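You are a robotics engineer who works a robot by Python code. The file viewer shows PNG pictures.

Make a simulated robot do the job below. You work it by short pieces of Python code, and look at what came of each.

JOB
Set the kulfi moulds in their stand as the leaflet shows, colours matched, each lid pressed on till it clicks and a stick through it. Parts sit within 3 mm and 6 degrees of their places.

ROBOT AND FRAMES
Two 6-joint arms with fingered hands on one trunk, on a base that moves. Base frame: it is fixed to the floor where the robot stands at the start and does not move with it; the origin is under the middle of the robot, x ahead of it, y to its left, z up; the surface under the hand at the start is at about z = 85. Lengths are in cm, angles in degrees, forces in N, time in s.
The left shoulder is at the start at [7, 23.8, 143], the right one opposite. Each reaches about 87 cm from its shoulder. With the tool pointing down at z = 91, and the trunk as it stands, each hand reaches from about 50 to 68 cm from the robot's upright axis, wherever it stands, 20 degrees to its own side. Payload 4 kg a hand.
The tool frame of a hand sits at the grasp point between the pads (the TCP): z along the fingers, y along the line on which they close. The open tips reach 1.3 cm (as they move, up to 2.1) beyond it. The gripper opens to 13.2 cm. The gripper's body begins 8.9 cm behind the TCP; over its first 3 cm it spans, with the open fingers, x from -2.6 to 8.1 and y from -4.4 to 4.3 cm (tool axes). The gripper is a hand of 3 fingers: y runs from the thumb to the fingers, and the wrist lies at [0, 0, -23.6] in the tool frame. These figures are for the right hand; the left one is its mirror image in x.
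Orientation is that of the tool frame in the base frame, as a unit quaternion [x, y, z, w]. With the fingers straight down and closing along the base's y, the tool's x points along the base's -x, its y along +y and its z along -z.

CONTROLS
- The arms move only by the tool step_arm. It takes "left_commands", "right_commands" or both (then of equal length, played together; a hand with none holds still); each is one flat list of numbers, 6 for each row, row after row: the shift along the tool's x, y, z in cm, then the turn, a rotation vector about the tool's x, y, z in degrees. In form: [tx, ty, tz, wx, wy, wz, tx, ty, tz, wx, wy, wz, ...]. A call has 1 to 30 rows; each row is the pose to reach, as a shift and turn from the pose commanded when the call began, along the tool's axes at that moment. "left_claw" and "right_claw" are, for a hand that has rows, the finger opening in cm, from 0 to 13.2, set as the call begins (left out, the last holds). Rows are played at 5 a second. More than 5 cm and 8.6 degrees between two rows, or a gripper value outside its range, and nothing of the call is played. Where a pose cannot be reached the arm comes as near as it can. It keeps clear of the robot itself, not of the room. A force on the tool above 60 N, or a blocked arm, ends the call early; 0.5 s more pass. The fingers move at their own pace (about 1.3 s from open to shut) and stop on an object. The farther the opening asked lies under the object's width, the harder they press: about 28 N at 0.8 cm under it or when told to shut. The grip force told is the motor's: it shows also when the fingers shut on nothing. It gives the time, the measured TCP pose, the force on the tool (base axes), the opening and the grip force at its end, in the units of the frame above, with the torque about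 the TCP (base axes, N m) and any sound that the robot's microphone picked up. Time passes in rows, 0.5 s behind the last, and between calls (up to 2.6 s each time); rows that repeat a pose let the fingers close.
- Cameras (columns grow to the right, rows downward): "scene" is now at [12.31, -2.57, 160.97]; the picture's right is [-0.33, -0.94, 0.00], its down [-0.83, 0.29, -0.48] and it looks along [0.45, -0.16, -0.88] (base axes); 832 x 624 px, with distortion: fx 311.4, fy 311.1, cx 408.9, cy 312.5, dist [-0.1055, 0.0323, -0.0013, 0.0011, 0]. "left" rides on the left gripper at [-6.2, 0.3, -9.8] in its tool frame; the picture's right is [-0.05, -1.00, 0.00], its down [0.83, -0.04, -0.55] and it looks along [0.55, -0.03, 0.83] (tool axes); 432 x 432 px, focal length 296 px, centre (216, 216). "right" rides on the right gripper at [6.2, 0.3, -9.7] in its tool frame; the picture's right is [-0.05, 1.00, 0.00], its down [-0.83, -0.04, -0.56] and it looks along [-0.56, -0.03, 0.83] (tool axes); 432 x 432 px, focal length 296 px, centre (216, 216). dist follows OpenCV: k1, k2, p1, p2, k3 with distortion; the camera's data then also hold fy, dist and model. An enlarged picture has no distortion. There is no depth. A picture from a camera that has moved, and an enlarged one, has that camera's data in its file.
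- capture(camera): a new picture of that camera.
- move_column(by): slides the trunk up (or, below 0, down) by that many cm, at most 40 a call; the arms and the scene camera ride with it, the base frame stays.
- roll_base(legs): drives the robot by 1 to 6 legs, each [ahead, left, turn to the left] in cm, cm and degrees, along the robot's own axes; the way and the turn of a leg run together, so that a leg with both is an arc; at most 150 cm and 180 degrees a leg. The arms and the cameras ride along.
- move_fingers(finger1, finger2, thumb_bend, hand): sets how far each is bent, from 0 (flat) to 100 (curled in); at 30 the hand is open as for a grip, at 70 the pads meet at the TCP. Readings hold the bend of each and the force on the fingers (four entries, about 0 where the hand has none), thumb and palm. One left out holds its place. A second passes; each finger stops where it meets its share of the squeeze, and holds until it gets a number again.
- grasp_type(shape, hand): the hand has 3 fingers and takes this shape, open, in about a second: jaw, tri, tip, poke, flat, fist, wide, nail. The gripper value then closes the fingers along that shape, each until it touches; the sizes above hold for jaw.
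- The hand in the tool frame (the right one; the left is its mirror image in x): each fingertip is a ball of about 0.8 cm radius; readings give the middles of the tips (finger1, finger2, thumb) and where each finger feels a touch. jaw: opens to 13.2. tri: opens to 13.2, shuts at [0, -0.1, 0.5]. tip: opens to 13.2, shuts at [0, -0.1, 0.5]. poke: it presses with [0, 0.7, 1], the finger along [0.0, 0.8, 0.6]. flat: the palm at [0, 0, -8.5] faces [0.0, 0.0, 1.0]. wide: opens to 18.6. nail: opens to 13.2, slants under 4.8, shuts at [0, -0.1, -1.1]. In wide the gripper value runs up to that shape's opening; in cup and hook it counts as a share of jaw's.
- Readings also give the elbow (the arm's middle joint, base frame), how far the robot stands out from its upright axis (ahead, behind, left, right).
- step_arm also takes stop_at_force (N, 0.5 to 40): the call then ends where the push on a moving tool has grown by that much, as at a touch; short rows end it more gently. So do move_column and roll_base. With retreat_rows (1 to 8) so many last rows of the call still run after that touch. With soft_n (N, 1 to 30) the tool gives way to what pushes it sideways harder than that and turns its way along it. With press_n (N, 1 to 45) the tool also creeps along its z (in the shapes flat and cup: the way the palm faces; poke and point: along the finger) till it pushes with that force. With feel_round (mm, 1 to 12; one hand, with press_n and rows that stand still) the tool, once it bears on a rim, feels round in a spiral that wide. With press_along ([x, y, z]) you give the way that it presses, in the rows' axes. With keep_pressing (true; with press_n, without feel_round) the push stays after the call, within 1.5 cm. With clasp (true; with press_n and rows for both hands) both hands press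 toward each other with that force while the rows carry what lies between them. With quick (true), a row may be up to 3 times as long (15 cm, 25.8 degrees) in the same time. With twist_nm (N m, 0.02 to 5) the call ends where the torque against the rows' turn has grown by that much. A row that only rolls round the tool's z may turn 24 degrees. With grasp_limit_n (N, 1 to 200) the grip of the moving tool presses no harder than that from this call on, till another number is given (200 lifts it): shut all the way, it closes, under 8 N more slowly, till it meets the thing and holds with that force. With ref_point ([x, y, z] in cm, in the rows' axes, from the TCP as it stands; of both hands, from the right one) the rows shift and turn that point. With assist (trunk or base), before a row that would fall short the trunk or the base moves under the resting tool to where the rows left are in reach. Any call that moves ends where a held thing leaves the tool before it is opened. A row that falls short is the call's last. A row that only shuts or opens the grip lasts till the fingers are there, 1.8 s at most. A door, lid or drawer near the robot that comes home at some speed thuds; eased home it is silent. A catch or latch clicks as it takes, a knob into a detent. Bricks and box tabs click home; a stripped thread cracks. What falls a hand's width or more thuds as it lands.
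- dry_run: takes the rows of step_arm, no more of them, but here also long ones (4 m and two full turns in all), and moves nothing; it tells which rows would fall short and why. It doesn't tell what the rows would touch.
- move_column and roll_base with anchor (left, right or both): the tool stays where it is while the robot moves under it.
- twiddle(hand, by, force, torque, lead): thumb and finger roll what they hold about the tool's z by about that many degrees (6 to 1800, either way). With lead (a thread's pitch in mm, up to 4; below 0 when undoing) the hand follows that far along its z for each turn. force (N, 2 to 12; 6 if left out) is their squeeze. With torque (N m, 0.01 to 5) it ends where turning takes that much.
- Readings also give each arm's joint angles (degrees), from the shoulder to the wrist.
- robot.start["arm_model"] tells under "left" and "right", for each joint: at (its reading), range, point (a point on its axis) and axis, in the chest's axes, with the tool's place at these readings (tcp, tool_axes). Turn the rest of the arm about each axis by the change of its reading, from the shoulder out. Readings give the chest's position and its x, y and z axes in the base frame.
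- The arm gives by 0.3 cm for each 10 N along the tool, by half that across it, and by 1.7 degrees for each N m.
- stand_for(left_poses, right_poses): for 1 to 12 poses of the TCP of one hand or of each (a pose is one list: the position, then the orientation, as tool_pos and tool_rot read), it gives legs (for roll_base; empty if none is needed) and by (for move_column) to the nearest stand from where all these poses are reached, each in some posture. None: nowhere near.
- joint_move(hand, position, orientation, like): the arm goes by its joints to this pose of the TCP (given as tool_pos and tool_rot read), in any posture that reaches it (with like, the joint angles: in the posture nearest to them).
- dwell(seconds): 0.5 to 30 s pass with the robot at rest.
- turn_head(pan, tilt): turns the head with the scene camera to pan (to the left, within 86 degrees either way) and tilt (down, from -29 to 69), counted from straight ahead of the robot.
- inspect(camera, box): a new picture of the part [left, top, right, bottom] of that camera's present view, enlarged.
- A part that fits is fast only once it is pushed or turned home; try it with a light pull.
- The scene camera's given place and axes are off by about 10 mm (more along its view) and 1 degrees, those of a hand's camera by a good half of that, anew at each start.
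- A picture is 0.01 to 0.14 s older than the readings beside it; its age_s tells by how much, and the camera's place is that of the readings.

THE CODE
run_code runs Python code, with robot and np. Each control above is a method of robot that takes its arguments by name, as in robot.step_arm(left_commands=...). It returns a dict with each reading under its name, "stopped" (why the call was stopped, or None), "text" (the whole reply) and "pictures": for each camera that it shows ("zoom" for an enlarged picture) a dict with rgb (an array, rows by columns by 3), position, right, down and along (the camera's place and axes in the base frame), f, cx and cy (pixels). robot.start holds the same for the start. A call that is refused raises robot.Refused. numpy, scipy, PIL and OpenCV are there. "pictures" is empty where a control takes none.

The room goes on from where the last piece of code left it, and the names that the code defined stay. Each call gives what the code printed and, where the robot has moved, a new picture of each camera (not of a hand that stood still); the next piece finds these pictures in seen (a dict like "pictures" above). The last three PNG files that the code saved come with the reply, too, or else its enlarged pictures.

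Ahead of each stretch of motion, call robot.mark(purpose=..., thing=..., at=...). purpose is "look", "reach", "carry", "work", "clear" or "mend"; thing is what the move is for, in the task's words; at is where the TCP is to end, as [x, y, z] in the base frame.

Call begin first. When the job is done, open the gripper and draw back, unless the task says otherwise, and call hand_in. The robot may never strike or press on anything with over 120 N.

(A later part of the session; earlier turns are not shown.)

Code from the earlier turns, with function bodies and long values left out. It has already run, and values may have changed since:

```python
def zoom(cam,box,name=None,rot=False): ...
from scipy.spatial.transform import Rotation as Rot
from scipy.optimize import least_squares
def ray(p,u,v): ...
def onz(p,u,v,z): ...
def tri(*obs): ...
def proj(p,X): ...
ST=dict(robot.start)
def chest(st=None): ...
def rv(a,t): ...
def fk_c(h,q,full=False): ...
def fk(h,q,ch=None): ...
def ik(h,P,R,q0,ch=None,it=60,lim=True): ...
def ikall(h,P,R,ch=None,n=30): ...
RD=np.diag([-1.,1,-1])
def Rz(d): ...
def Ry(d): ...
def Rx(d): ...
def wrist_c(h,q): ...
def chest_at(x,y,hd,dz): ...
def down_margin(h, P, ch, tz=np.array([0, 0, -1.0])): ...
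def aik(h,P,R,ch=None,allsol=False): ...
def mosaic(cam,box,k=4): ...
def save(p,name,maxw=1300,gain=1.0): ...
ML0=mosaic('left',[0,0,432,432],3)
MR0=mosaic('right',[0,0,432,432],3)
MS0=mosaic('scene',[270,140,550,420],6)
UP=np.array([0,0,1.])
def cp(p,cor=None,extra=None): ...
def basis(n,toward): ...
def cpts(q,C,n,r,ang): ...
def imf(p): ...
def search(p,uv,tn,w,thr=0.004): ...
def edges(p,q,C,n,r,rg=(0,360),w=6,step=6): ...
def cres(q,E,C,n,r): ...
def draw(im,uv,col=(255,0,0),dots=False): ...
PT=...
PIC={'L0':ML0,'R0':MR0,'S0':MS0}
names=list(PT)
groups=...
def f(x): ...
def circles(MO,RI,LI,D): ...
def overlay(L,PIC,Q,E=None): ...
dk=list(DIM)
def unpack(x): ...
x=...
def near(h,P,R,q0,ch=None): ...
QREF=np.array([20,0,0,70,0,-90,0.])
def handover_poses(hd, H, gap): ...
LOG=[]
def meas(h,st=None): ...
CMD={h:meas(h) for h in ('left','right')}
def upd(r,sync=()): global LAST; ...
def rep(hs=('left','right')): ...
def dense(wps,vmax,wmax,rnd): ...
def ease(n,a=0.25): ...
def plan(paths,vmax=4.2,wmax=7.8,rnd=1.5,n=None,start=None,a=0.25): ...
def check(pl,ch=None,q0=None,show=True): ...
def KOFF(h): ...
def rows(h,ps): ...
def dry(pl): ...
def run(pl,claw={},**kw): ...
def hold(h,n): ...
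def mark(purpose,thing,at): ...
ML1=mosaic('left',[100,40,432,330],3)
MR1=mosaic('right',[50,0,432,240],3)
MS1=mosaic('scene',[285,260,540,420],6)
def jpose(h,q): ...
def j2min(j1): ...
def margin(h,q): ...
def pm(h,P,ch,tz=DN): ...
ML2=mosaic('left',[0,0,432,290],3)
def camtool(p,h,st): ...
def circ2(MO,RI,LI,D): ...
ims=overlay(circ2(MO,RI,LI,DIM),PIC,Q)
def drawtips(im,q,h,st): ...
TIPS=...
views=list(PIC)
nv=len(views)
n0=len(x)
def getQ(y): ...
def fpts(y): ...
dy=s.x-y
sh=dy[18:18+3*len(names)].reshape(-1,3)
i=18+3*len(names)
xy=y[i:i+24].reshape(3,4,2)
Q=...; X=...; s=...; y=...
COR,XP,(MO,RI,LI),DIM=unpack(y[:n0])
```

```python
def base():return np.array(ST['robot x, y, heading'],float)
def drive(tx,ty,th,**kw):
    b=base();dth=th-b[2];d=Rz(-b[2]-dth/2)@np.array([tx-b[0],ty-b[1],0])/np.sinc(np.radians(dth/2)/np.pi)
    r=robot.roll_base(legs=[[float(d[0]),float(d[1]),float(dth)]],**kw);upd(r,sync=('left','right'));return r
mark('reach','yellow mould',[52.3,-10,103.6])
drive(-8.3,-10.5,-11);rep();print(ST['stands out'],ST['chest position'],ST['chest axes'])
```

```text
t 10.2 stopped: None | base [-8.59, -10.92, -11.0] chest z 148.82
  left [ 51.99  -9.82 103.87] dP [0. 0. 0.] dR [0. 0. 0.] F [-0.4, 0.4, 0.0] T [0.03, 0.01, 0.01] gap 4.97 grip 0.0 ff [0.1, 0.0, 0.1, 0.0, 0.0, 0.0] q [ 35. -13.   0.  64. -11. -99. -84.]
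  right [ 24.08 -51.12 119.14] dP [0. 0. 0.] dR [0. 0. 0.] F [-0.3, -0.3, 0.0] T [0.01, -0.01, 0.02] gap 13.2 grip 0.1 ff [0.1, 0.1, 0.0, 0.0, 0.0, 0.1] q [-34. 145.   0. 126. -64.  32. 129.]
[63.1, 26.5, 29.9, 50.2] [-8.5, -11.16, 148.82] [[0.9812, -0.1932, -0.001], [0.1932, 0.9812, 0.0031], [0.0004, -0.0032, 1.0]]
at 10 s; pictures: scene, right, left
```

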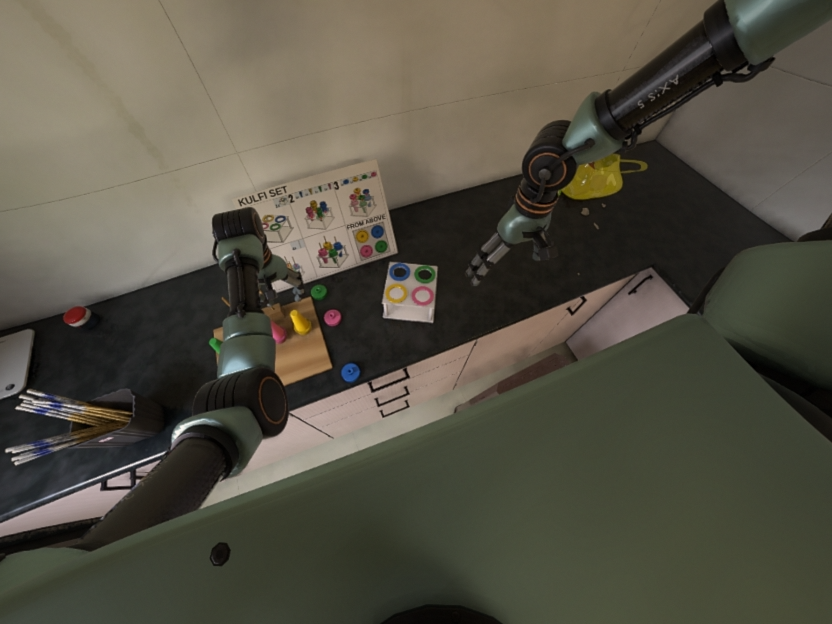

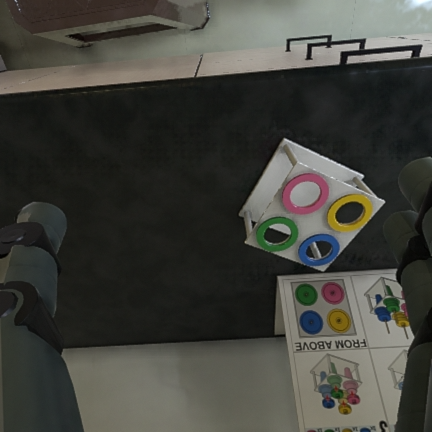

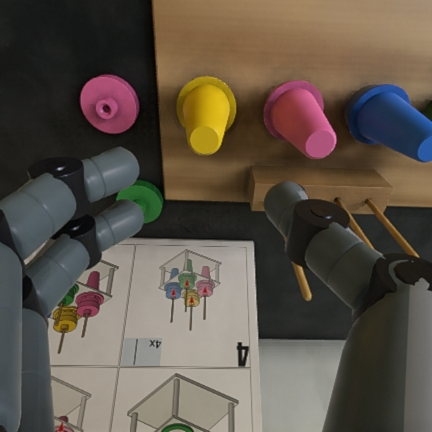

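```python
ML3=mosaic('left',[70,60,432,230],4);MR3=mosaic('right',[230,130,395,280],5);MS3=mosaic('scene',[280,250,445,390],6)
PIC.update(L3=ML3,R3=MR3,S3=MS3)
def circ3(MO,RI,LI,D):
    L=[]
    for c in 'bpy':L+=[('L3',np.r_[MO[c],D['zt']],D['rt'],(0,360)),('L3',np.r_[MO[c],D['zc']],D['rc'],(-110,110))]
    L+=[('L3',np.r_[LI['p'],D['zl']],D['rl'],(90,270)),('L3',np.r_[LI['p'],D['zk']],D['rk'],(0,360)),('S3',np.r_[MO['y'],D['zt']],D['rt'],(0,360))]
    for c in 'gbpy':
        for a in ('R3','S3'):L+=[(a,np.r_[RI[c],D['zr']],D['ro'],(100,260)),(a,np.r_[RI[c],D['zr']],D['ri'],(-70,70))]
        if c!='y':L+=[('S3',np.r_[LI[c],D['zl']],D['rl'],(90,270)),('S3',np.r_[LI[c],D['zk']],D['rk'],(0,360))]
    return L
Q={a:cp(p) for a,p in PIC.items()}
ims=overlay(circ3(MO,RI,LI,DIM),PIC,Q)
save(ims['L3'],'a.png',1500);save(ims['R3'],'b.png');save(ims['S3'],'c.png')
```

```text
at 10 s; pictures: a.png, b.png, c.png
```

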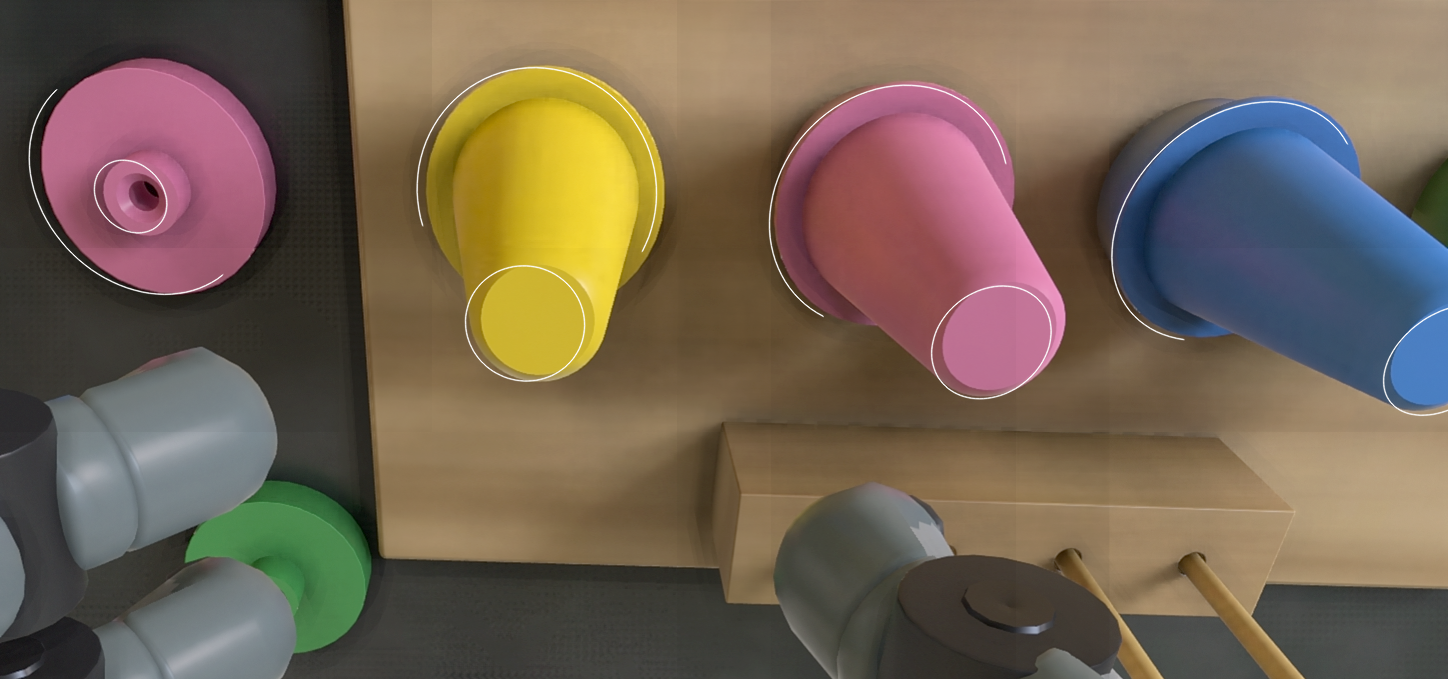

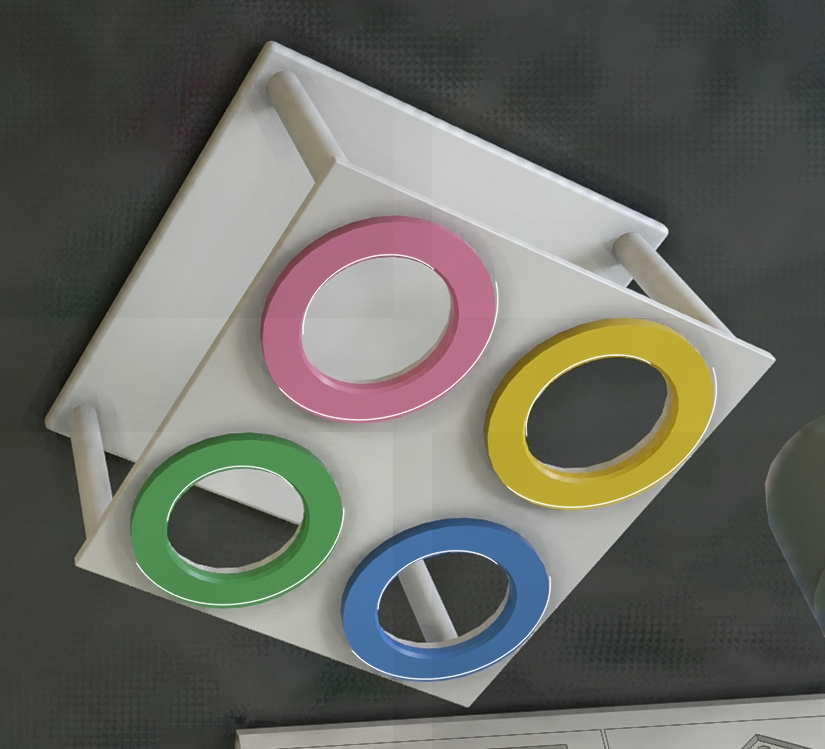

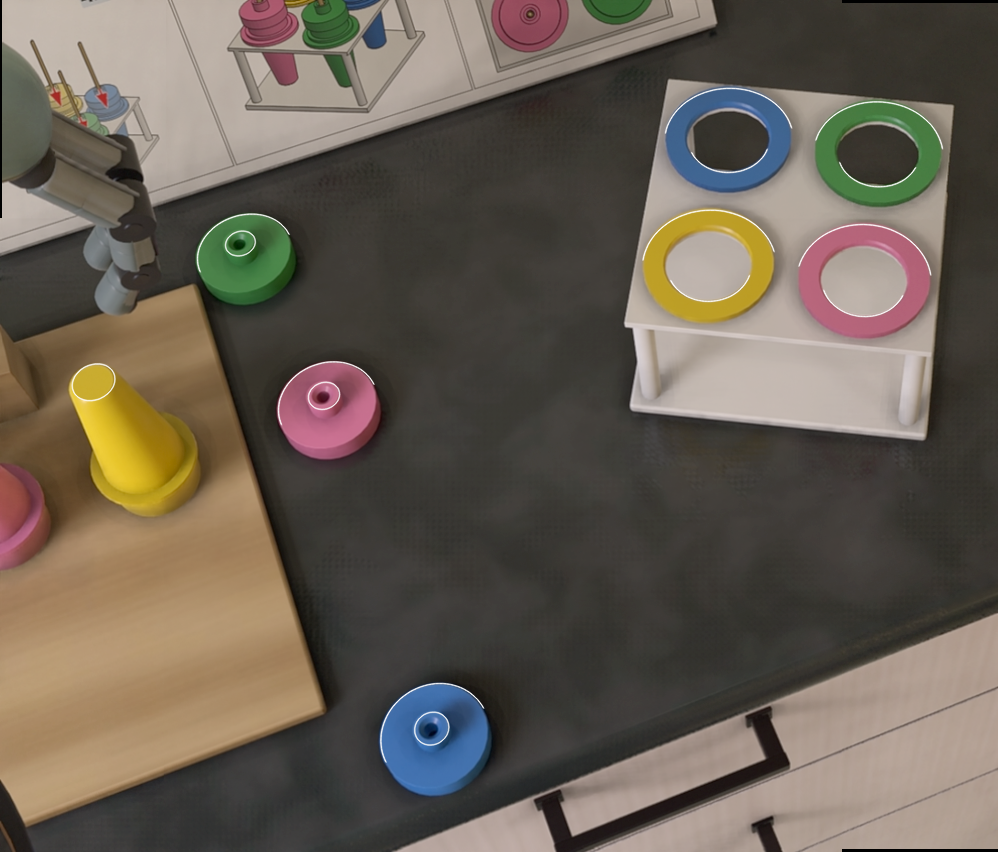

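```python
for n,uv in dict(bfr=(383,555),k2=(1294,512),h1=(1193,565),h2=(1069,560)).items():
    o=(ML3['cx'],ML3['cy']);PT[n]['L3']=uv
for n,uv in dict(c1=(335,158),c2=(775,358),c3=(76,562)).items():PT[n]['R3']=uv
views=list(PIC);y=np.r_[y,np.zeros(18)];nv=len(views)
def call(a1,a2,a3,D):
    return [(a,C,r,(-100,100) if (r==D['rt'] and a[0]=='L') else rg) for a,C,r,rg in circ2(a1,a2,a3,D)+circ3(a1,a2,a3,D)]
y[18+3*len(names)+24+dk.index('rt')]=0.88
for w in (10,5,3):
    _,X,(a1,a2,a3),D=unpack(y[:n0]);Q,cor=getQ(y)
    EE=[edges(PIC[a],Q[a],C,UP,r,rg,w if a=='L3' else min(w,4),15) for a,C,r,rg in call(a1,a2,a3,D)]
    def f3(y):
        _,X,(a1,a2,a3),D=unpack(y[:n0]);Q,cor=getQ(y)
        return np.concatenate([fpts(y),(y[n0:].reshape(-1,6)/[.03,.03,.03,.06,.06,.06]).ravel()]+[cres(Q[a],E,C,UP,r)/1.5 for E,(a,C,r,rg) in zip(EE,call(a1,a2,a3,D))])
    s=least_squares(f3,y,loss='soft_l1',max_nfev=5);y=s.x;print(s.cost,len(s.fun))
COR,XP,(MO,RI,LI),DIM=unpack(y[:n0])
print(COR,MO,RI,LI,{a:round(float(b),2) for a,b in DIM.items()},sep='\n');print(views,y[n0:].reshape(-1,6))
Q={a:cp(p) for a,p in PIC.items()}
ims=overlay(call(MO,RI,LI,DIM),PIC,Q);drawtips(ims['L2'],Q['L2'],'left',ML2['st']);save(ims['L3'],'a.png',1500);save(ims['L2'],'b.png')
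print('L',*camtool(ML3,'left',ML3['st']));print('R',*camtool(MR3,'right',MR3['st']))
```

```text
350.2381053042641 2075
217.33304235140662 2150
170.71697213968932 2166
{'scene': array([-0.77,  0.09, -0.29,  0.27,  0.86,  1.22]), 'left': array([ 0.48,  0.33, -0.13,  0.03,  0.24,  0.08]), 'right': array([-0.13, -0.05,  0.5 ,  0.53, -0.19,  0.1 ])}
{'g': array([56.12, 11.61]), 'b': array([54.87,  4.35]), 'p': array([53.62, -2.88]), 'y': array([ 52.37, -10.12])}
{'g': array([ 45.44, -47.31]), 'b': array([ 50.03, -41.56]), 'p': array([ 39.69, -42.72]), 'y': array([ 44.27, -36.97])}
{'g': array([ 61.94, -19.03]), 'b': array([ 33.46, -15.65]), 'p': array([ 51.48, -18.85]), 'y': array([38.28, 15.8 ])}
{'zt': 95.72, 'rt': 0.9, 'zc': 88.31, 'rc': 2.49, 'zb': 86.01, 'rm': 2.08, 'zr': 93.68, 'ro': 3.15, 'ri': 1.98, 'zl': 86.32, 'rl': 2.44, 'zk': 87.31, 'rk': 0.8, 'zs': 85.15}
['L0', 'R0', 'S0', 'L1', 'R1', 'S1', 'L2', 'L3', 'R3', 'S3'] [[-0.   -0.01 -0.04  0.02 -0.04  0.03]
 [ 0.    0.01  0.01  0.05 -0.01 -0.03]
 [ 0.   -0.    0.01 -0.02 -0.    0.01]
 [-0.01  0.01 -0.    0.01  0.02  0.01]
 [ 0.03 -0.01 -0.02 -0.08 -0.03  0.02]
 [-0.   -0.   -0.   -0.01  0.   -0.  ]
 [ 0.    0.02  0.    0.01  0.   -0.01]
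 [-0.01 -0.02  0.04  0.01 -0.02 -0.03]
 [-0.01  0.01  0.    0.02  0.04 -0.  ]
 [ 0.    0.   -0.    0.04 -0.01 -0.01]]
L [-6.22  0.39 -9.63] [-26.07  27.27 -89.96]
R [ 6.43  0.4  -9.76] [-25.79 -27.36  89.98]
at 10 s; pictures: a.png, b.png
```

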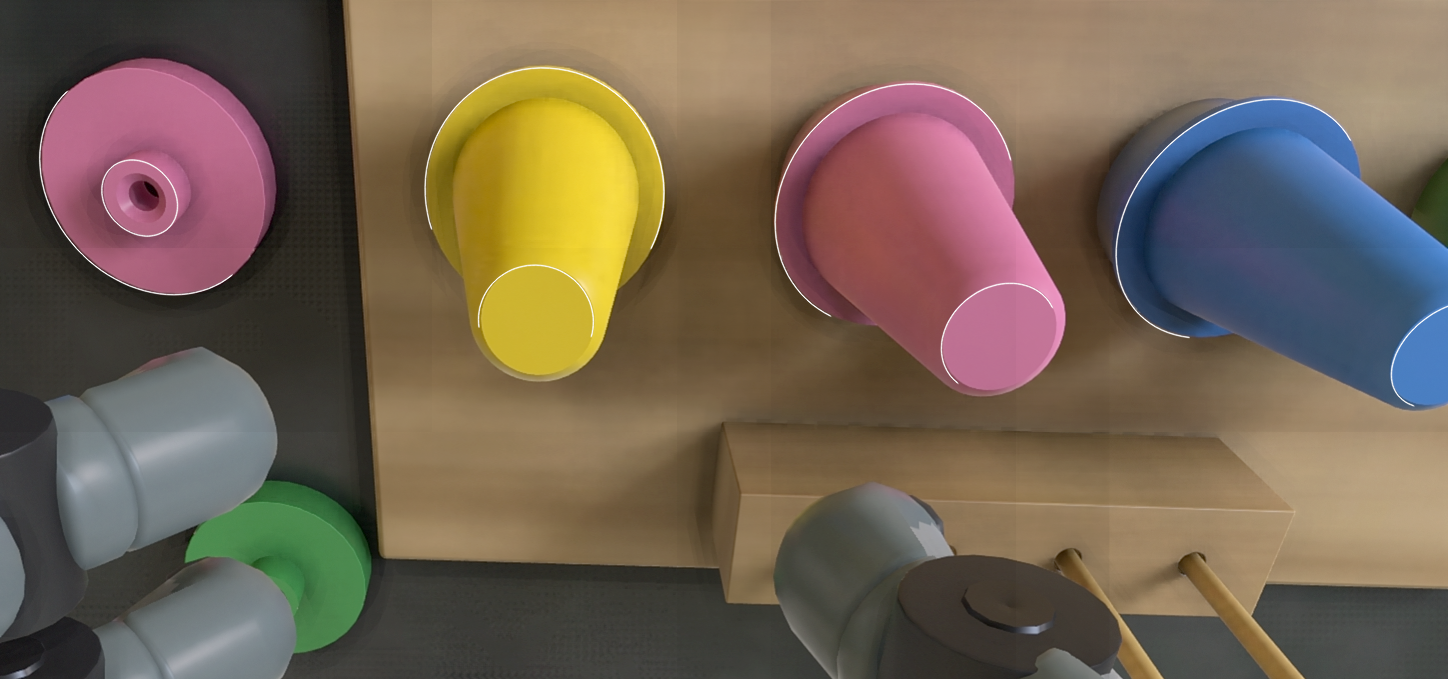

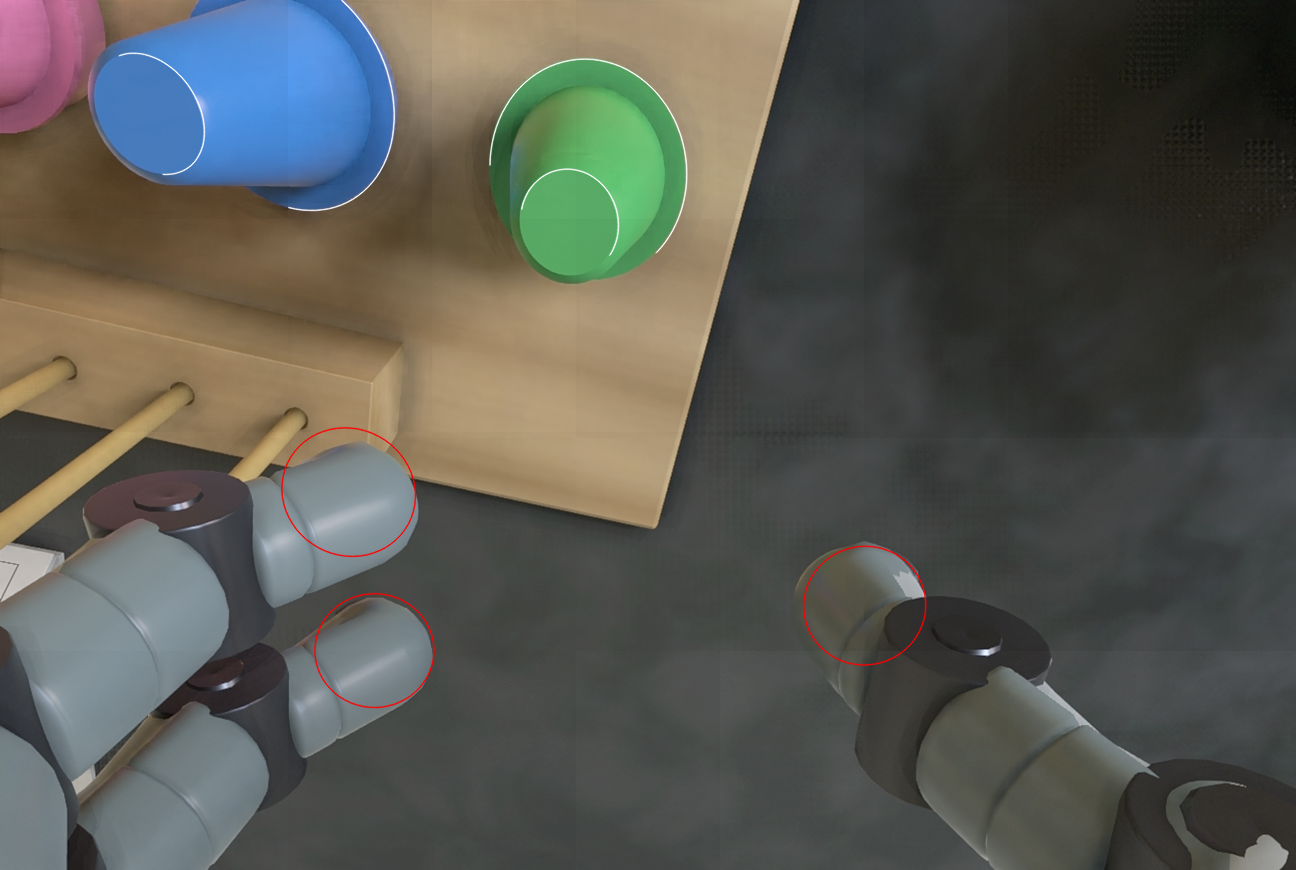

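```python
MOUNT={}
for h,ps,pos in (('left',(ML0,ML1,ML2,ML3),[-6.22,0.31,-9.73]),('right',(MR0,MR1,MR3),[6.25,0.31,-9.73])):
    MOUNT[h]=(np.array(pos),Rot.from_rotvec(np.radians(np.mean([camtool(p,h,p['st'])[1] for p in ps],0))).as_matrix())
def tcp_of(p,h):
    M=np.c_[p['right'],p['down'],p['along']];U,_,Vt=np.linalg.svd(M);R=U@Vt@MOUNT[h][1].T;return np.array(p['position'])-R@MOUNT[h][0],R
def tcp(h):return tcp_of(robot.capture(camera=h)['pictures'][h],h)
def sync(*hs):
    for h in hs:CMD[h]=tcp(h)
sync('left','right');print(CMD['left'][0],meas('left')[0],CMD['right'][0],meas('right')[0])
def KOFF(h): return np.zeros(3)+Rz(base()[2])@[0.3,0,-0.2]
HD=base()[2];B=np.r_[base()[:2],0]
Rl,Rr=handover_poses(HD,0,0);AX=Rl[:,2]
H=B+Rz(HD)@[51,0,109]
print('H',H,near('left',H-3*AX,Rl,QREF),near('right',H+3*AX,Rr,QREF),near('right',H+8*AX,Rr,QREF))
qa=np.array(ST['right_joint angles']);qb=near('right',H+8*AX-KOFF('right'),Rr,QREF)
c,A=chest()
for t in np.linspace(0,1,11):
    q=qa+(qb-qa)*t;p,r,pts,axs=fk_c('right',q,True);print(round(t,1),'tcp',c+A@p,'tz',A@r[:,2],'wrist',c+A@pts[4],'elbow',c+A@pts[2])
```

```text
[ 51.99  -9.91 103.78] [ 51.99  -9.82 103.87] [ 23.91 -51.01 119.16] [ 24.08 -51.12 119.14]
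H [ 41.47 -20.65 109.  ] [  21.7     3.15    0.     52.58   92.56  -91.73 -105.72] [  21.87    2.98    0.     52.54   91.97  -91.9  -105.61] [  22.82    8.22    0.     50.26   95.94  -95.33 -106.71]
0.0 tcp [ 23.62 -50.82 119.34] tz [ 0.  0. -1.] wrist [ 23.52 -50.91 142.97] elbow [  6.52 -56.98 169.01]
0.1 tcp [ 34.12 -50.92 124.43] tz [ 0.41  0.25 -0.88] wrist [ 24.37 -56.76 145.15] elbow [  1.08 -61.7  166.06]
0.2 tcp [ 42.36 -57.62 132.34] tz [ 0.78  0.22 -0.58] wrist [ 23.84 -62.82 146.06] elbow [ -3.81 -65.13 161.38]
0.3 tcp [ 44.96 -69.65 138.27] tz [ 0.96 -0.05 -0.29] wrist [ 22.38 -68.5  145.14] elbow [ -7.6  -67.13 155.31]
0.4 tcp [ 41.87 -82.58 137.59] tz [ 0.9  -0.4  -0.19] wrist [ 20.69 -73.13 142.11] elbow [ -9.89 -67.64 148.35]
0.5 tcp [ 36.18 -90.72 128.93] tz [ 0.7  -0.62 -0.35] wrist [ 19.54 -76.06 137.09] elbow [-10.45 -66.63 141.1 ]
0.6 tcp [ 31.89 -89.89 115.3 ] tz [ 0.52 -0.56 -0.65] wrist [ 19.62 -76.72 130.61] elbow [ -9.25 -64.17 134.2 ]
0.7 tcp [ 31.38 -79.39 102.64] tz [ 0.42 -0.2  -0.88] wrist [ 21.38 -74.7  123.53] elbow [ -6.49 -60.38 128.26]
0.8 tcp [ 34.17 -62.26  96.54] tz [ 0.39  0.32 -0.86] wrist [ 24.87 -69.79 116.92] elbow [ -2.52 -55.42 123.78]
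0.9 tcp [ 37.77 -43.68  99.3 ] tz [ 0.34  0.78 -0.53] wrist [ 29.72 -62.02 111.84] elbow [  2.13 -49.52 121.14]
1.0 tcp [ 39.62 -28.49 109.11] tz [ 0.19  0.98 -0.  ] wrist [ 35.14 -51.69 109.21] elbow [  6.86 -42.94 120.53]
at 10 s; pictures: none, as the robot has not moved
```

```python
Pq=H+9*AX+[0,0,2]
qb=near('right',Pq,Rr,QREF)
mark('reach','yellow mould (hand-over)',Pq)
try:
    upd(robot.joint_move(hand='right',position=Pq.tolist(),orientation=Rot.from_matrix(Rr).as_quat().tolist(),like=qb.tolist()));sync('right');rep()
except robot.Refused as e:print('refused',e)
```

```text
t 17.0 stopped: None | base [-8.56, -10.89, -11.0] chest z 148.78
  left [ 52.2   -9.66 103.72] dP [ 0.21  0.25 -0.06] dR [-0.07  0.11  0.05] F [-0.3, -0.2, -0.4] T [0.02, 0.06, -0.04] gap 4.97 grip 0.1 ff [0.1, 0.0, 0.0, 0.0, 0.0, 0.1] q [  35.  -13.    0.   64.  -11. -100.  -84.]
  right [ 39.72 -29.58 110.95] dP [ 0.05  0.13 -0.  ] dR [ 0.01  0.01 -0.05] F [0.2, -0.5, 0.3] T [0.01, 0.0, 0.04] gap 13.2 grip 0.1 ff [0.0, 0.0, 0.0, 0.1, 0.0, 0.0] q [  20.   10.    0.   59.   98.  -95. -102.]
at 17 s; pictures: scene, right
```

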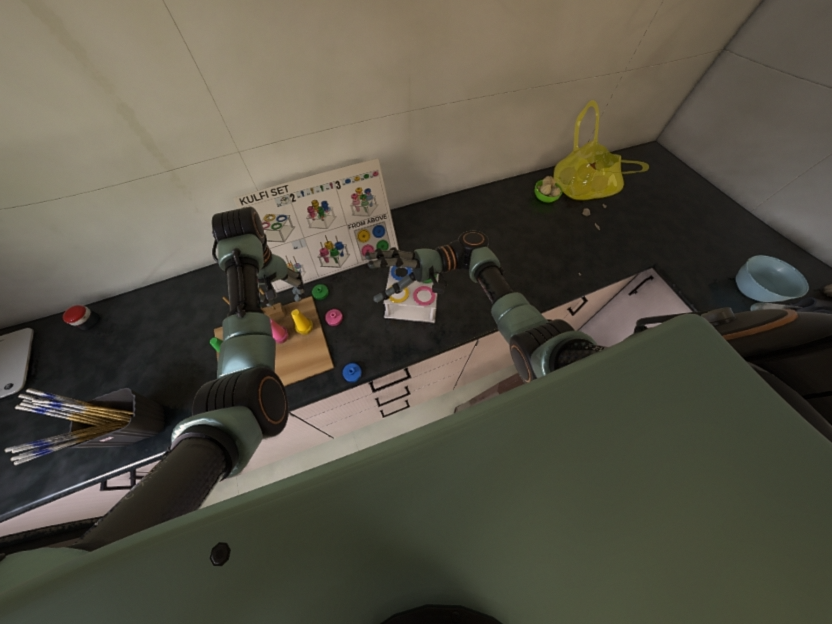

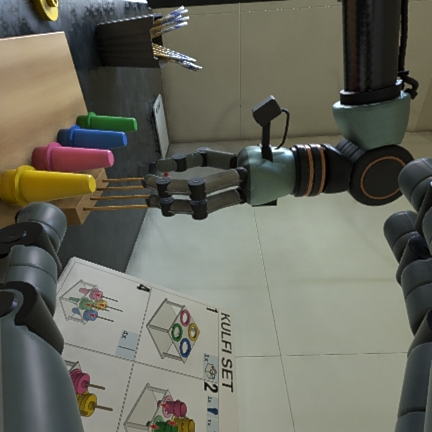

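```python
MR4=mosaic('right',[0,90,260,250],4);PIC['R4']=MR4
q=cp(MR4);im=np.clip(255*(MR4['rgb']/255.)**0.75,0,255).astype(np.uint8)
for c in 'gbpy':
    for z,r in ((DIM['zt'],DIM['rt']),(DIM['zc'],DIM['rc']),(DIM['zb'],DIM['rm'])):draw(im,proj(q,cpts(q,np.r_[MO[c],z],UP,r,np.arange(0,361,5))),(255,255,255))
save(im,'a.png')
sync('left');print(CMD['left'][0])
RL0=Rz(HD)@Rz(180)@RD;RR0=Rz(HD)@RD
def pickpose(c,z):return np.r_[MO[c],z]-0.15*RL0[:,1],RL0
pl=plan({'left':[pickpose('y',99),pickpose('y',93.2)]},vmax=2.5);check(pl);r=dry(pl)
if 'would fall short' not in r['text']:
    mark('reach','yellow mould',pickpose('y',93.2)[0]);run(pl);rep(['left']);print(tcp('left')[0]-CMD['left'][0])
```

```text
[ 52.21  -9.73 103.8 ]
left 6 rows; margin 2.0 min [ 36. -13.   0.  36. -11. -97. -83.] max [ 40. -11.   0.  61.  -9. -77. -81.] step 6.5
every row is in reach
left fingertips at the last pose, as now bent (base frame): [[50.5, -13.0, 92.7], [52.9, -13.5, 92.7], [53.0, -6.7, 92.8]]
t 19.3 stopped: None | base [-8.56, -10.89, -11.0] chest z 148.78
  left [ 52.33 -10.03  93.18] dP [-0.07 -0.06 -0.02] dR [-0.11  0.01  0.09] F [-0.3, -0.2, 0.3] T [0.03, -0.01, 0.01] gap 4.97 grip 0.1 ff [0.0, 0.0, 0.0, 0.0, 0.1, 0.0] q [ 40. -11.   0.  37.  -8. -78. -81.]
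  >> left joints allow a turn about the tool's z of: [90.0, -250.0]
[ 0.13 -0.18  0.04]
at 19 s; pictures: scene, left, a.png
```

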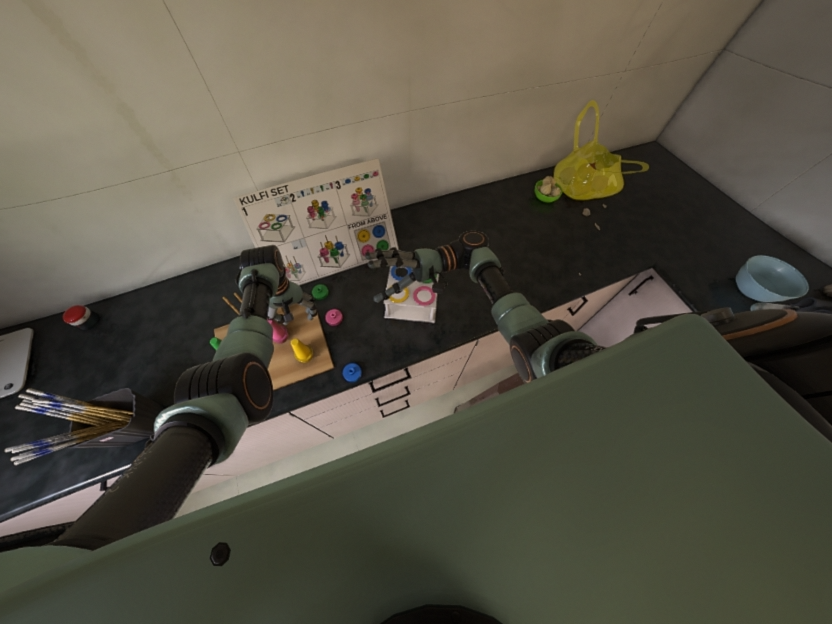

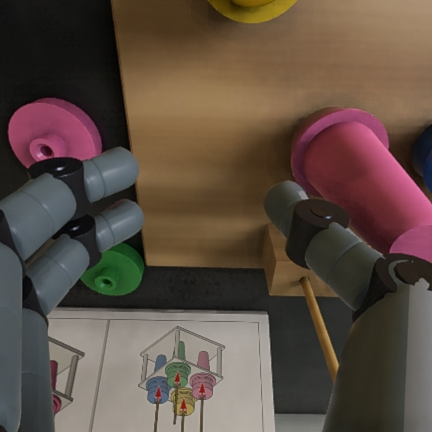

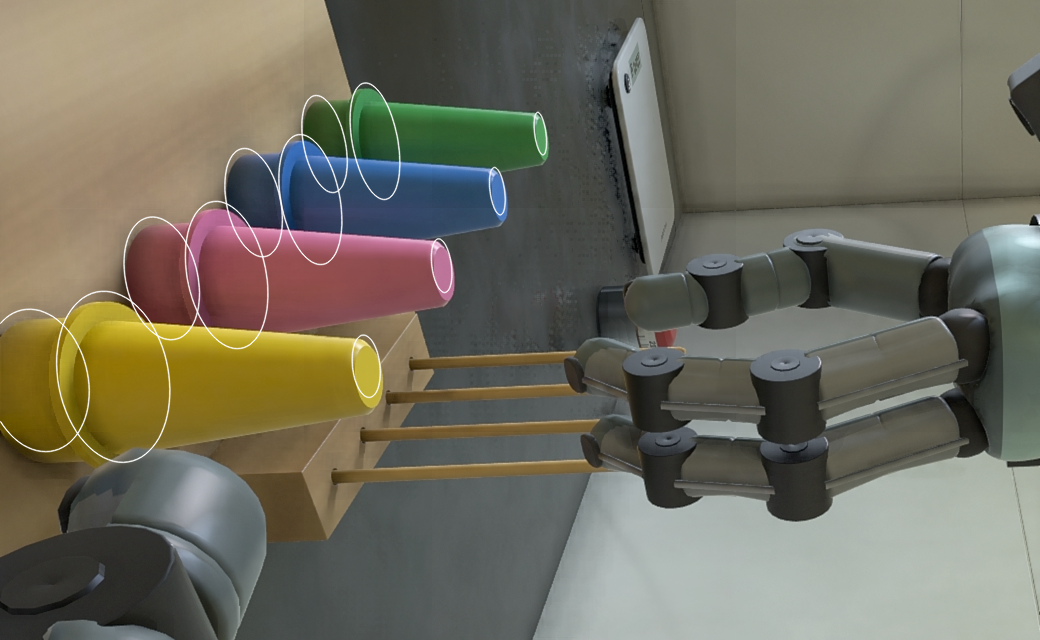

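```python
print(LAST['text'])
MS5=mosaic('scene',[200,250,445,400],6);MR5=mosaic('right',[0,20,260,250],4)
save(MS5,'a.png',1500,1.2);save(MR5,'b.png',gain=1.3)
```

```text
t: 19.3
left_tool_pos: [52.33, -10.03, 93.18]
left_tool_rot: [0.995, -0.095, 0.0, 0.001]
left_ft_force: [-0.3, -0.2, 0.3]
left_ft_torque: [0.03, -0.01, 0.01]
left_finger_gap: 4.97
left_grasp_force: 0.1
left_shape: jaw
left_bend: [55.0, 55.0, 55.0]
left_finger forces: [0.0, 0.0, 0.0, 0.0, 0.1, 0.0]
left_fingertips: [[-1.19, 3.36, 0.53], [1.17, 3.3, 0.47], [0.03, -3.39, 0.36]]
left_joint angles: [40.0, -11.0, 0.0, 36.9, -8.4, -77.5, -80.9]
left_elbow: [23.97, 1.07, 126.95]
right_tool_pos: [39.81, -29.53, 111.07]
right_tool_rot: [0.067, 0.705, 0.703, 0.069]
right_ft_force: [-0.1, -0.4, 0.1]
right_ft_torque: [0.0, -0.03, 0.01]
right_finger_gap: 13.2
right_grasp_force: 0.1
right_shape: jaw
right_bend: [30.0, 30.0, 30.0]
right_finger forces: [0.0, 0.0, 0.0, 0.0, 0.1, 0.0]
right_fingertips: [[1.21, 7.38, 0.55], [-1.19, 7.43, 0.5], [0.02, -7.49, 0.37]]
right_joint angles: [19.7, 10.2, 0.0, 59.0, 98.6, -95.4, -101.3]
right_elbow: [5.7, -43.4, 120.21]
left joints allow a turn about the tool's z of: [90.0, -250.0]
trunk travel left (down, up): [-93.5, 0.5]
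robot x, y, heading: [-8.56, -10.89, -11.0]
stands out: [63.8, 26.4, 30.1, 36.6]
chest position: [-8.09, -10.89, 148.78]
chest axes: [[0.9813, -0.1926, -0.003], [0.1926, 0.9813, 0.0005], [0.0029, -0.0011, 1.0]]
head pan, tilt: [-19.5, 61.3]
at 19 s; pictures: a.png, b.png
```

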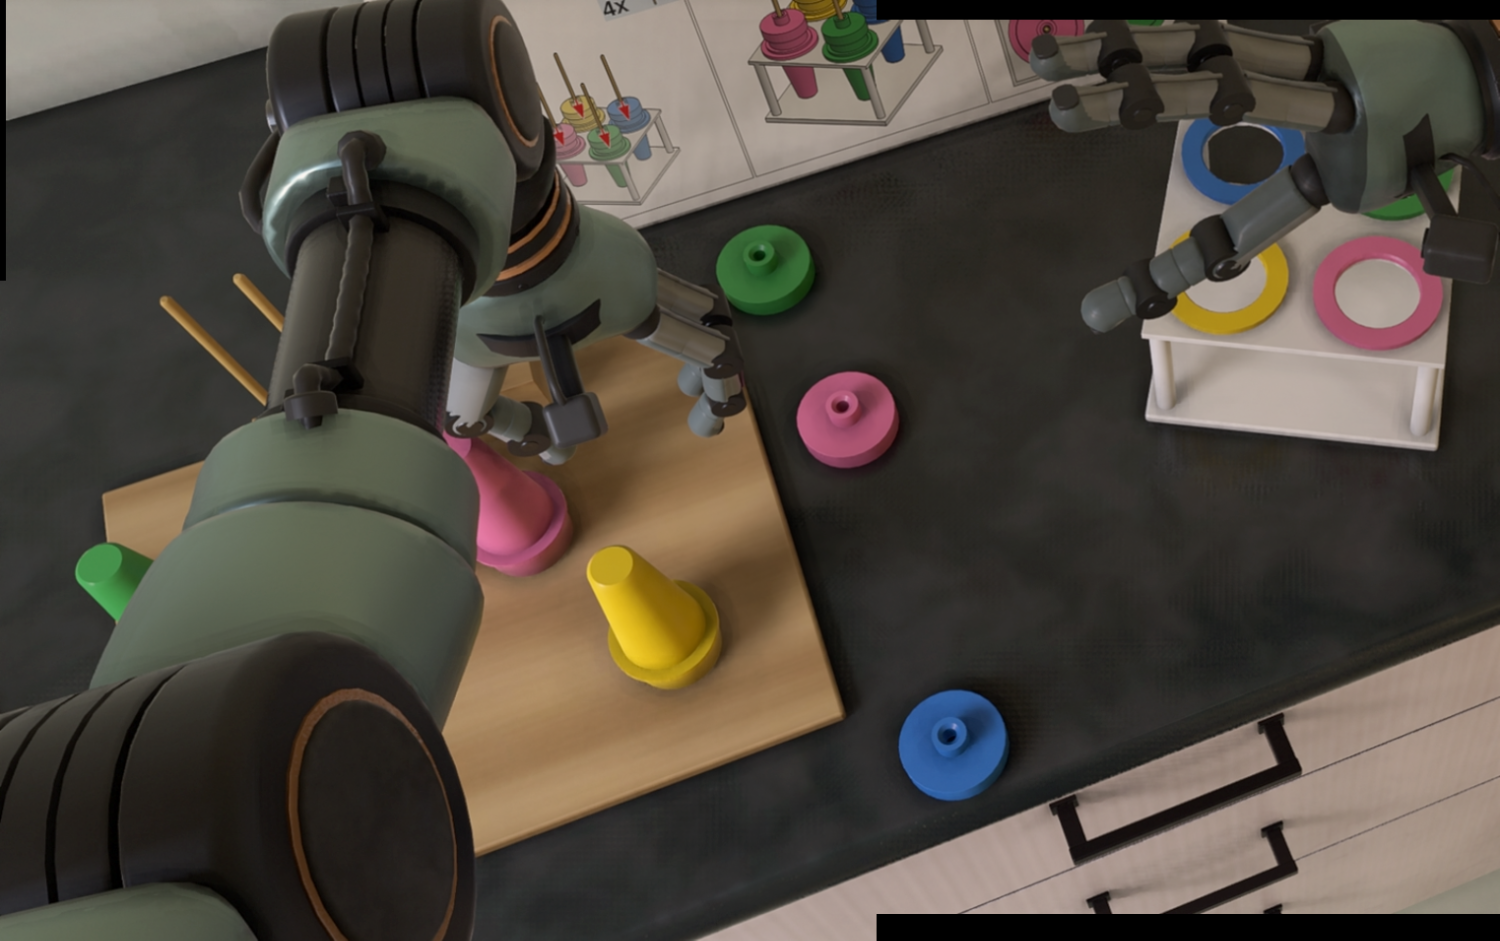

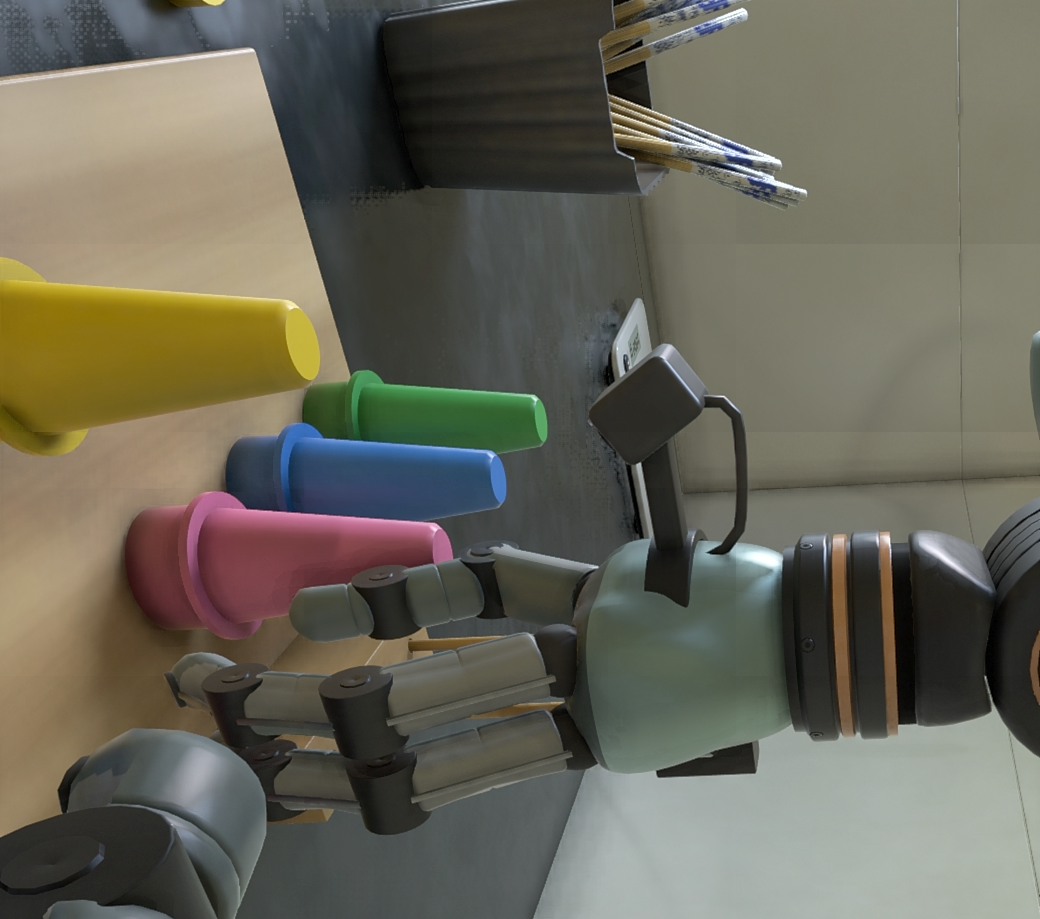

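```python
PIC.update(S5=MS5,R5=MR5);sc=1500/max(MS5['rgb'].shape[:2]);qs,qr=cp(MS5),cp(MR5)
print(MS5['rgb'].shape,tri((qs,611/sc,565/sc),(qr,301,340)),onz(qs,611/sc,565/sc,DIM['zt']))
def fitxy(obs,xy0,ws=(8,4,3)):
    """obs: list of (pic, z, r, range); vertical axis"""
    xy=np.array(xy0,float)
    for w in ws:
        E=[edges(p,cp(p),np.r_[xy,z],UP,r,rg,w,8) for p,z,r,rg in obs];qq=[cp(o[0]) for o in obs]
        s=least_squares(lambda a:np.concatenate([cres(q,e,np.r_[a,z],UP,r) for q,e,(p,z,r,rg) in zip(qq,E,obs)]),xy,loss='soft_l1');xy=s.x
    return xy,round(float(np.median(np.abs(s.fun))),2)
D=DIM
ynew,e=fitxy([(MS5,D['zt'],D['rt'],(0,360)),(MS5,D['zc'],D['rc'],(-100,100))],onz(qs,611/sc,565/sc,DIM['zt'])[:2]);print(ynew,e,ynew-MO['y'])
print('pink',fitxy([(MS5,D['zc'],D['rc'],(0,100)),(MS5,D['zb'],D['rm'],(0,60))],MO['p']),MO['p'])
print('green',fitxy([(MS5,D['zt'],D['rt'],(0,360))],MO['g']),MO['g'])
print('pink by right cam before/after',[fitxy([(p,D['zc'],D['rc'],(-90,90)),(p,D['zb'],D['rm'],(-60,60))],MO['p']) for p in (MR4,MR5)])
MO['y']=ynew
for tilt in (0,4,6,8,10):
    R=Rz(HD)@Rx(-tilt)@Rz(180)@RD
    print(tilt,[(np.round(q),round(margin('left',q),1)) for q in [near('left',np.r_[MO['y'],z]-KOFF('left'),R,QREF) for z in (93.2,98.5)]])
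```

```text
(955, 1523, 3) (array([44.54, -6.93, 95.82]), [0.09, 0.09]) [44.49 -6.91 95.72]
[44.48 -6.9 ] 0.3 [-7.89  3.21]
pink (array([53.62, -3.06]), 0.46) [53.62 -2.88]
green (array([56.12, 11.48]), 0.34) [56.12 11.61]
pink by right cam before/after [(array([53.84, -2.87]), 1.3), (array([53.97, -2.84]), 0.51)]
0 [(array([ 18., -13.,   0.,  71., -12., -90., -86.]), np.float64(-2.7)), (array([ 18., -14.,   0.,  81., -14., -99., -88.]), np.float64(-4.4))]
4 [(array([ 18., -11.,   0.,  72.,  -6., -90., -87.]), np.float64(-0.7)), (array([ 18., -12.,   0.,  82.,  -8., -99., -88.]), np.float64(-2.1))]
6 [(array([ 18., -10.,   0.,  73.,  -3., -90., -87.]), np.float64(0.4)), (array([ 18., -11.,   0.,  82.,  -5., -99., -87.]), np.float64(-0.9))]
8 [(array([ 18.,  -9.,   0.,  73.,  -0., -90., -87.]), np.float64(1.4)), (array([ 18., -10.,   0.,  82.,  -1., -99., -87.]), np.float64(0.3))]
10 [(array([ 18.,  -8.,   0.,  73.,   3., -90., -88.]), np.float64(2.5)), (array([ 17.,  -8.,   0.,  82.,   2., -99., -87.]), np.float64(1.5))]
at 19 s; pictures: none, as the robot has not moved
```

```python
sync('left');P0=CMD['left'][0]
def RLt(t):return Rz(HD)@Rx(-t)@Rz(180)@RD
Pg=np.r_[MO['y'],93.2]-0.15*RLt(8)[:,1]
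d=Rz(-HD)@(Pg-P0);print(d)
pl=plan({'left':[(P0+Rz(HD)@[-2.8,0.15,0],RLt(1)),(P0+Rz(HD)@[-5.2,d[1]-0.15,0],RLt(6.5)),(Pg,RLt(8))]},vmax=1.3,wmax=3,rnd=0.8);check(pl);r=dry(pl)
if 'would fall short' not in r['text']:
    mark('mend','yellow mould',Pg);run(pl,stop_at_force=4);rep(['left']);print(tcp('left')[0]-CMD['left'][0])
```

```text
[-8.52  1.8  -0.06]
left 9 rows; margin 1.6 min [ 18. -12.   0.  39.  -9. -90. -87.] max [ 39.  -8.   0.  73.  -0. -78. -81.] step 5.9
every row is in reach
left fingertips at the last pose, as now bent (base frame): [[42.5, -9.7, 93.1], [44.9, -10.1, 93.1], [45.0, -3.4, 92.2]]
t 23.9 stopped: None | base [-8.56, -10.89, -11.0] chest z 148.78
  left [44.31 -6.57 93.16] dP [-0.2   0.19 -0.02] dR [ 0.03 -0.2  -0.03] F [0.6, 0.1, 0.0] T [0.01, 0.0, 0.02] gap 4.97 grip 0.1 ff [0.1, 0.0, 0.1, 0.1, 0.0, 0.0] q [ 17.  -8.   0.  73.   0. -90. -88.]
  >> left joints allow a turn about the tool's z of: [80.0, -260.0]
[-0.17  0.03 -0.1 ]
at 24 s; pictures: scene, left
```

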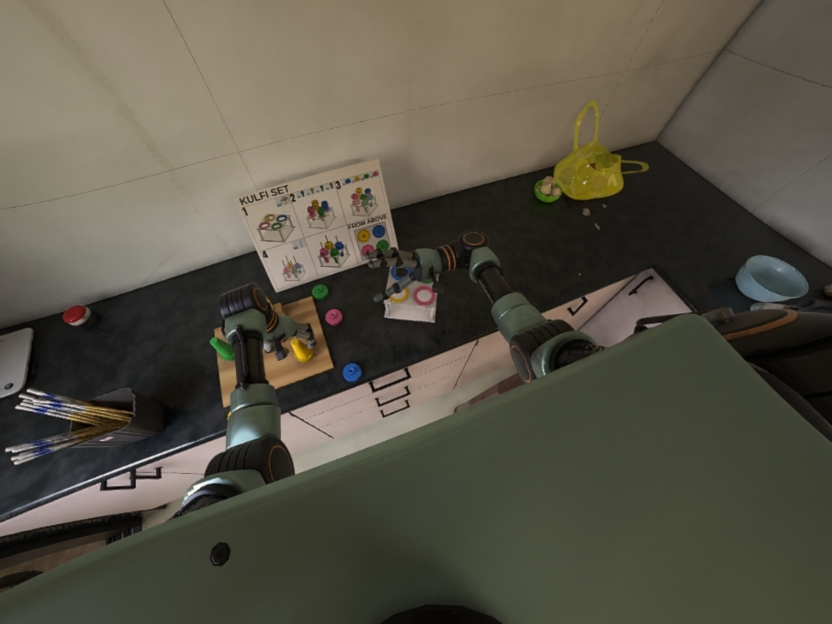

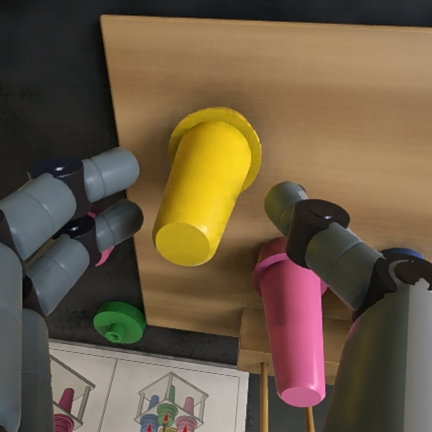

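```python
ML6=mosaic('left',[130,90,340,410],4);PIC['L6']=ML6
xy,e=fitxy([(ML6,D['zt'],D['rt'],(-100,100)),(ML6,D['zc'],D['rc'],(-100,100))],MO['y'],ws=(20,10,5,3));print(xy,e,MO['y'])
xp,e=fitxy([(ML6,D['zt'],D['rt'],(-100,100)),(ML6,D['zc'],D['rc'],(-100,0))],MO['p'],ws=(12,6,3));print(xp,e,MO['p'])
q=cp(ML6);im=ML6['rgb'].copy()
for a in (xy,xp):
    for z,r in ((D['zt'],D['rt']),(D['zc'],D['rc'])):draw(im,proj(q,cpts(q,np.r_[a,z],UP,r,np.arange(0,361,5))),(255,255,255))
save(im,'a.png')
P,R=tcp_of(ML6,'left');print(R.T@(np.r_[xy,P[2]-0.5]-P))
```

```text
[44.4  -6.95] 0.47 [44.48 -6.9 ]
[53.42 -3.09] 0.43 [53.62 -2.88]
[0.1  0.13 0.52]
at 24 s; pictures: a.png
```

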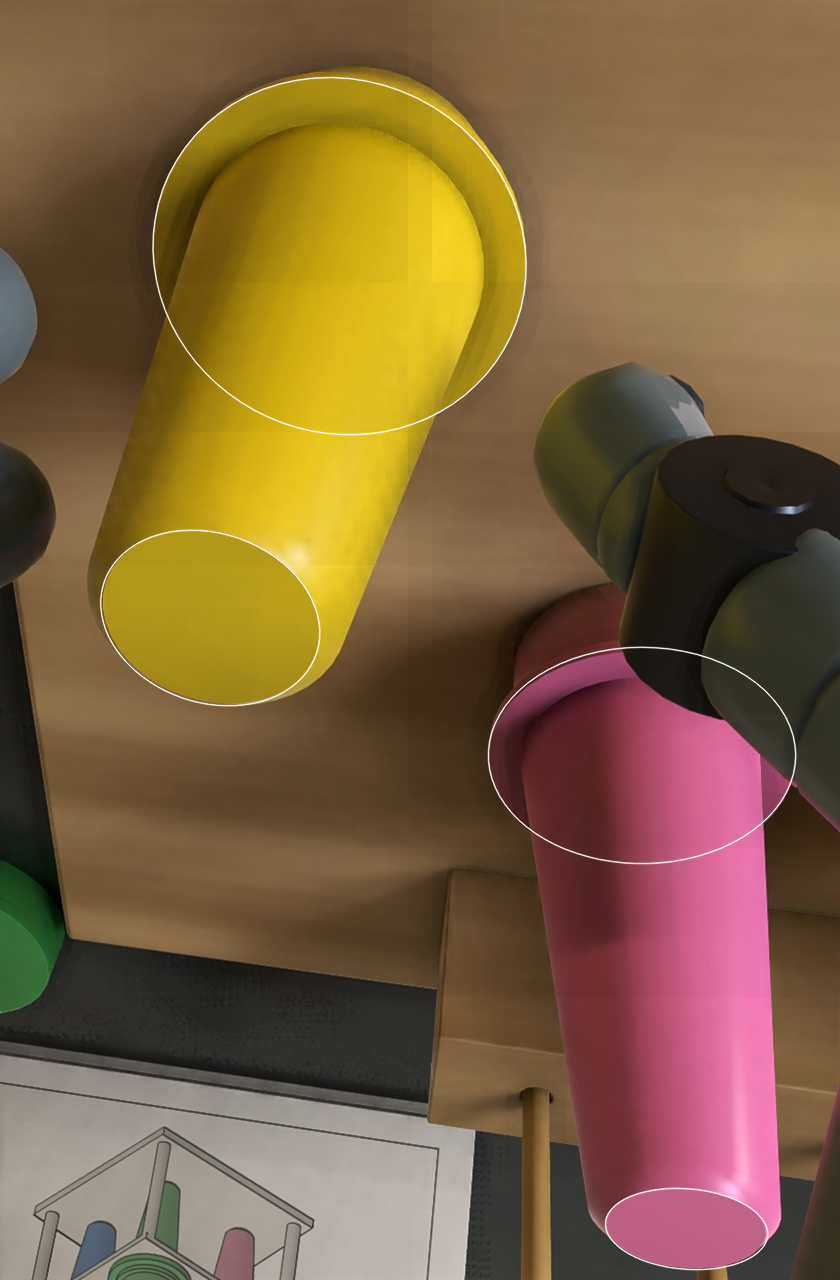

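```python
sync('left')
mark('reach','yellow mould',CMD['left'][0])
run(hold('left',1),{'left':0},grasp_limit_n=8);rep(['left']);print(ST['left_fingertips'],ST['left_bend'])
```

```text
t 25.6 stopped: None | base [-8.56, -10.89, -11.0] chest z 148.78
  left [44.32 -6.57 93.11] dP [-0.02  0.16  0.04] dR [-0.13 -0.11 -0.11] F [-0.3, 1.1, 1.1] T [0.01, 0.01, 0.02] gap 2.17 grip 6.0 ff [2.4, 3.0, 0.0, 0.0, 5.4, 0.0] q [ 17.  -8.   0.  73.   0. -90. -88.]
  >> left joints allow a turn about the tool's z of: [80.0, -260.0]
[[-1.2, 1.77, 0.56], [1.18, 1.9, 0.58], [-0.04, -2.0, 0.36]] [64.0, 64.0, 63.0]
at 26 s; pictures: scene, left
```

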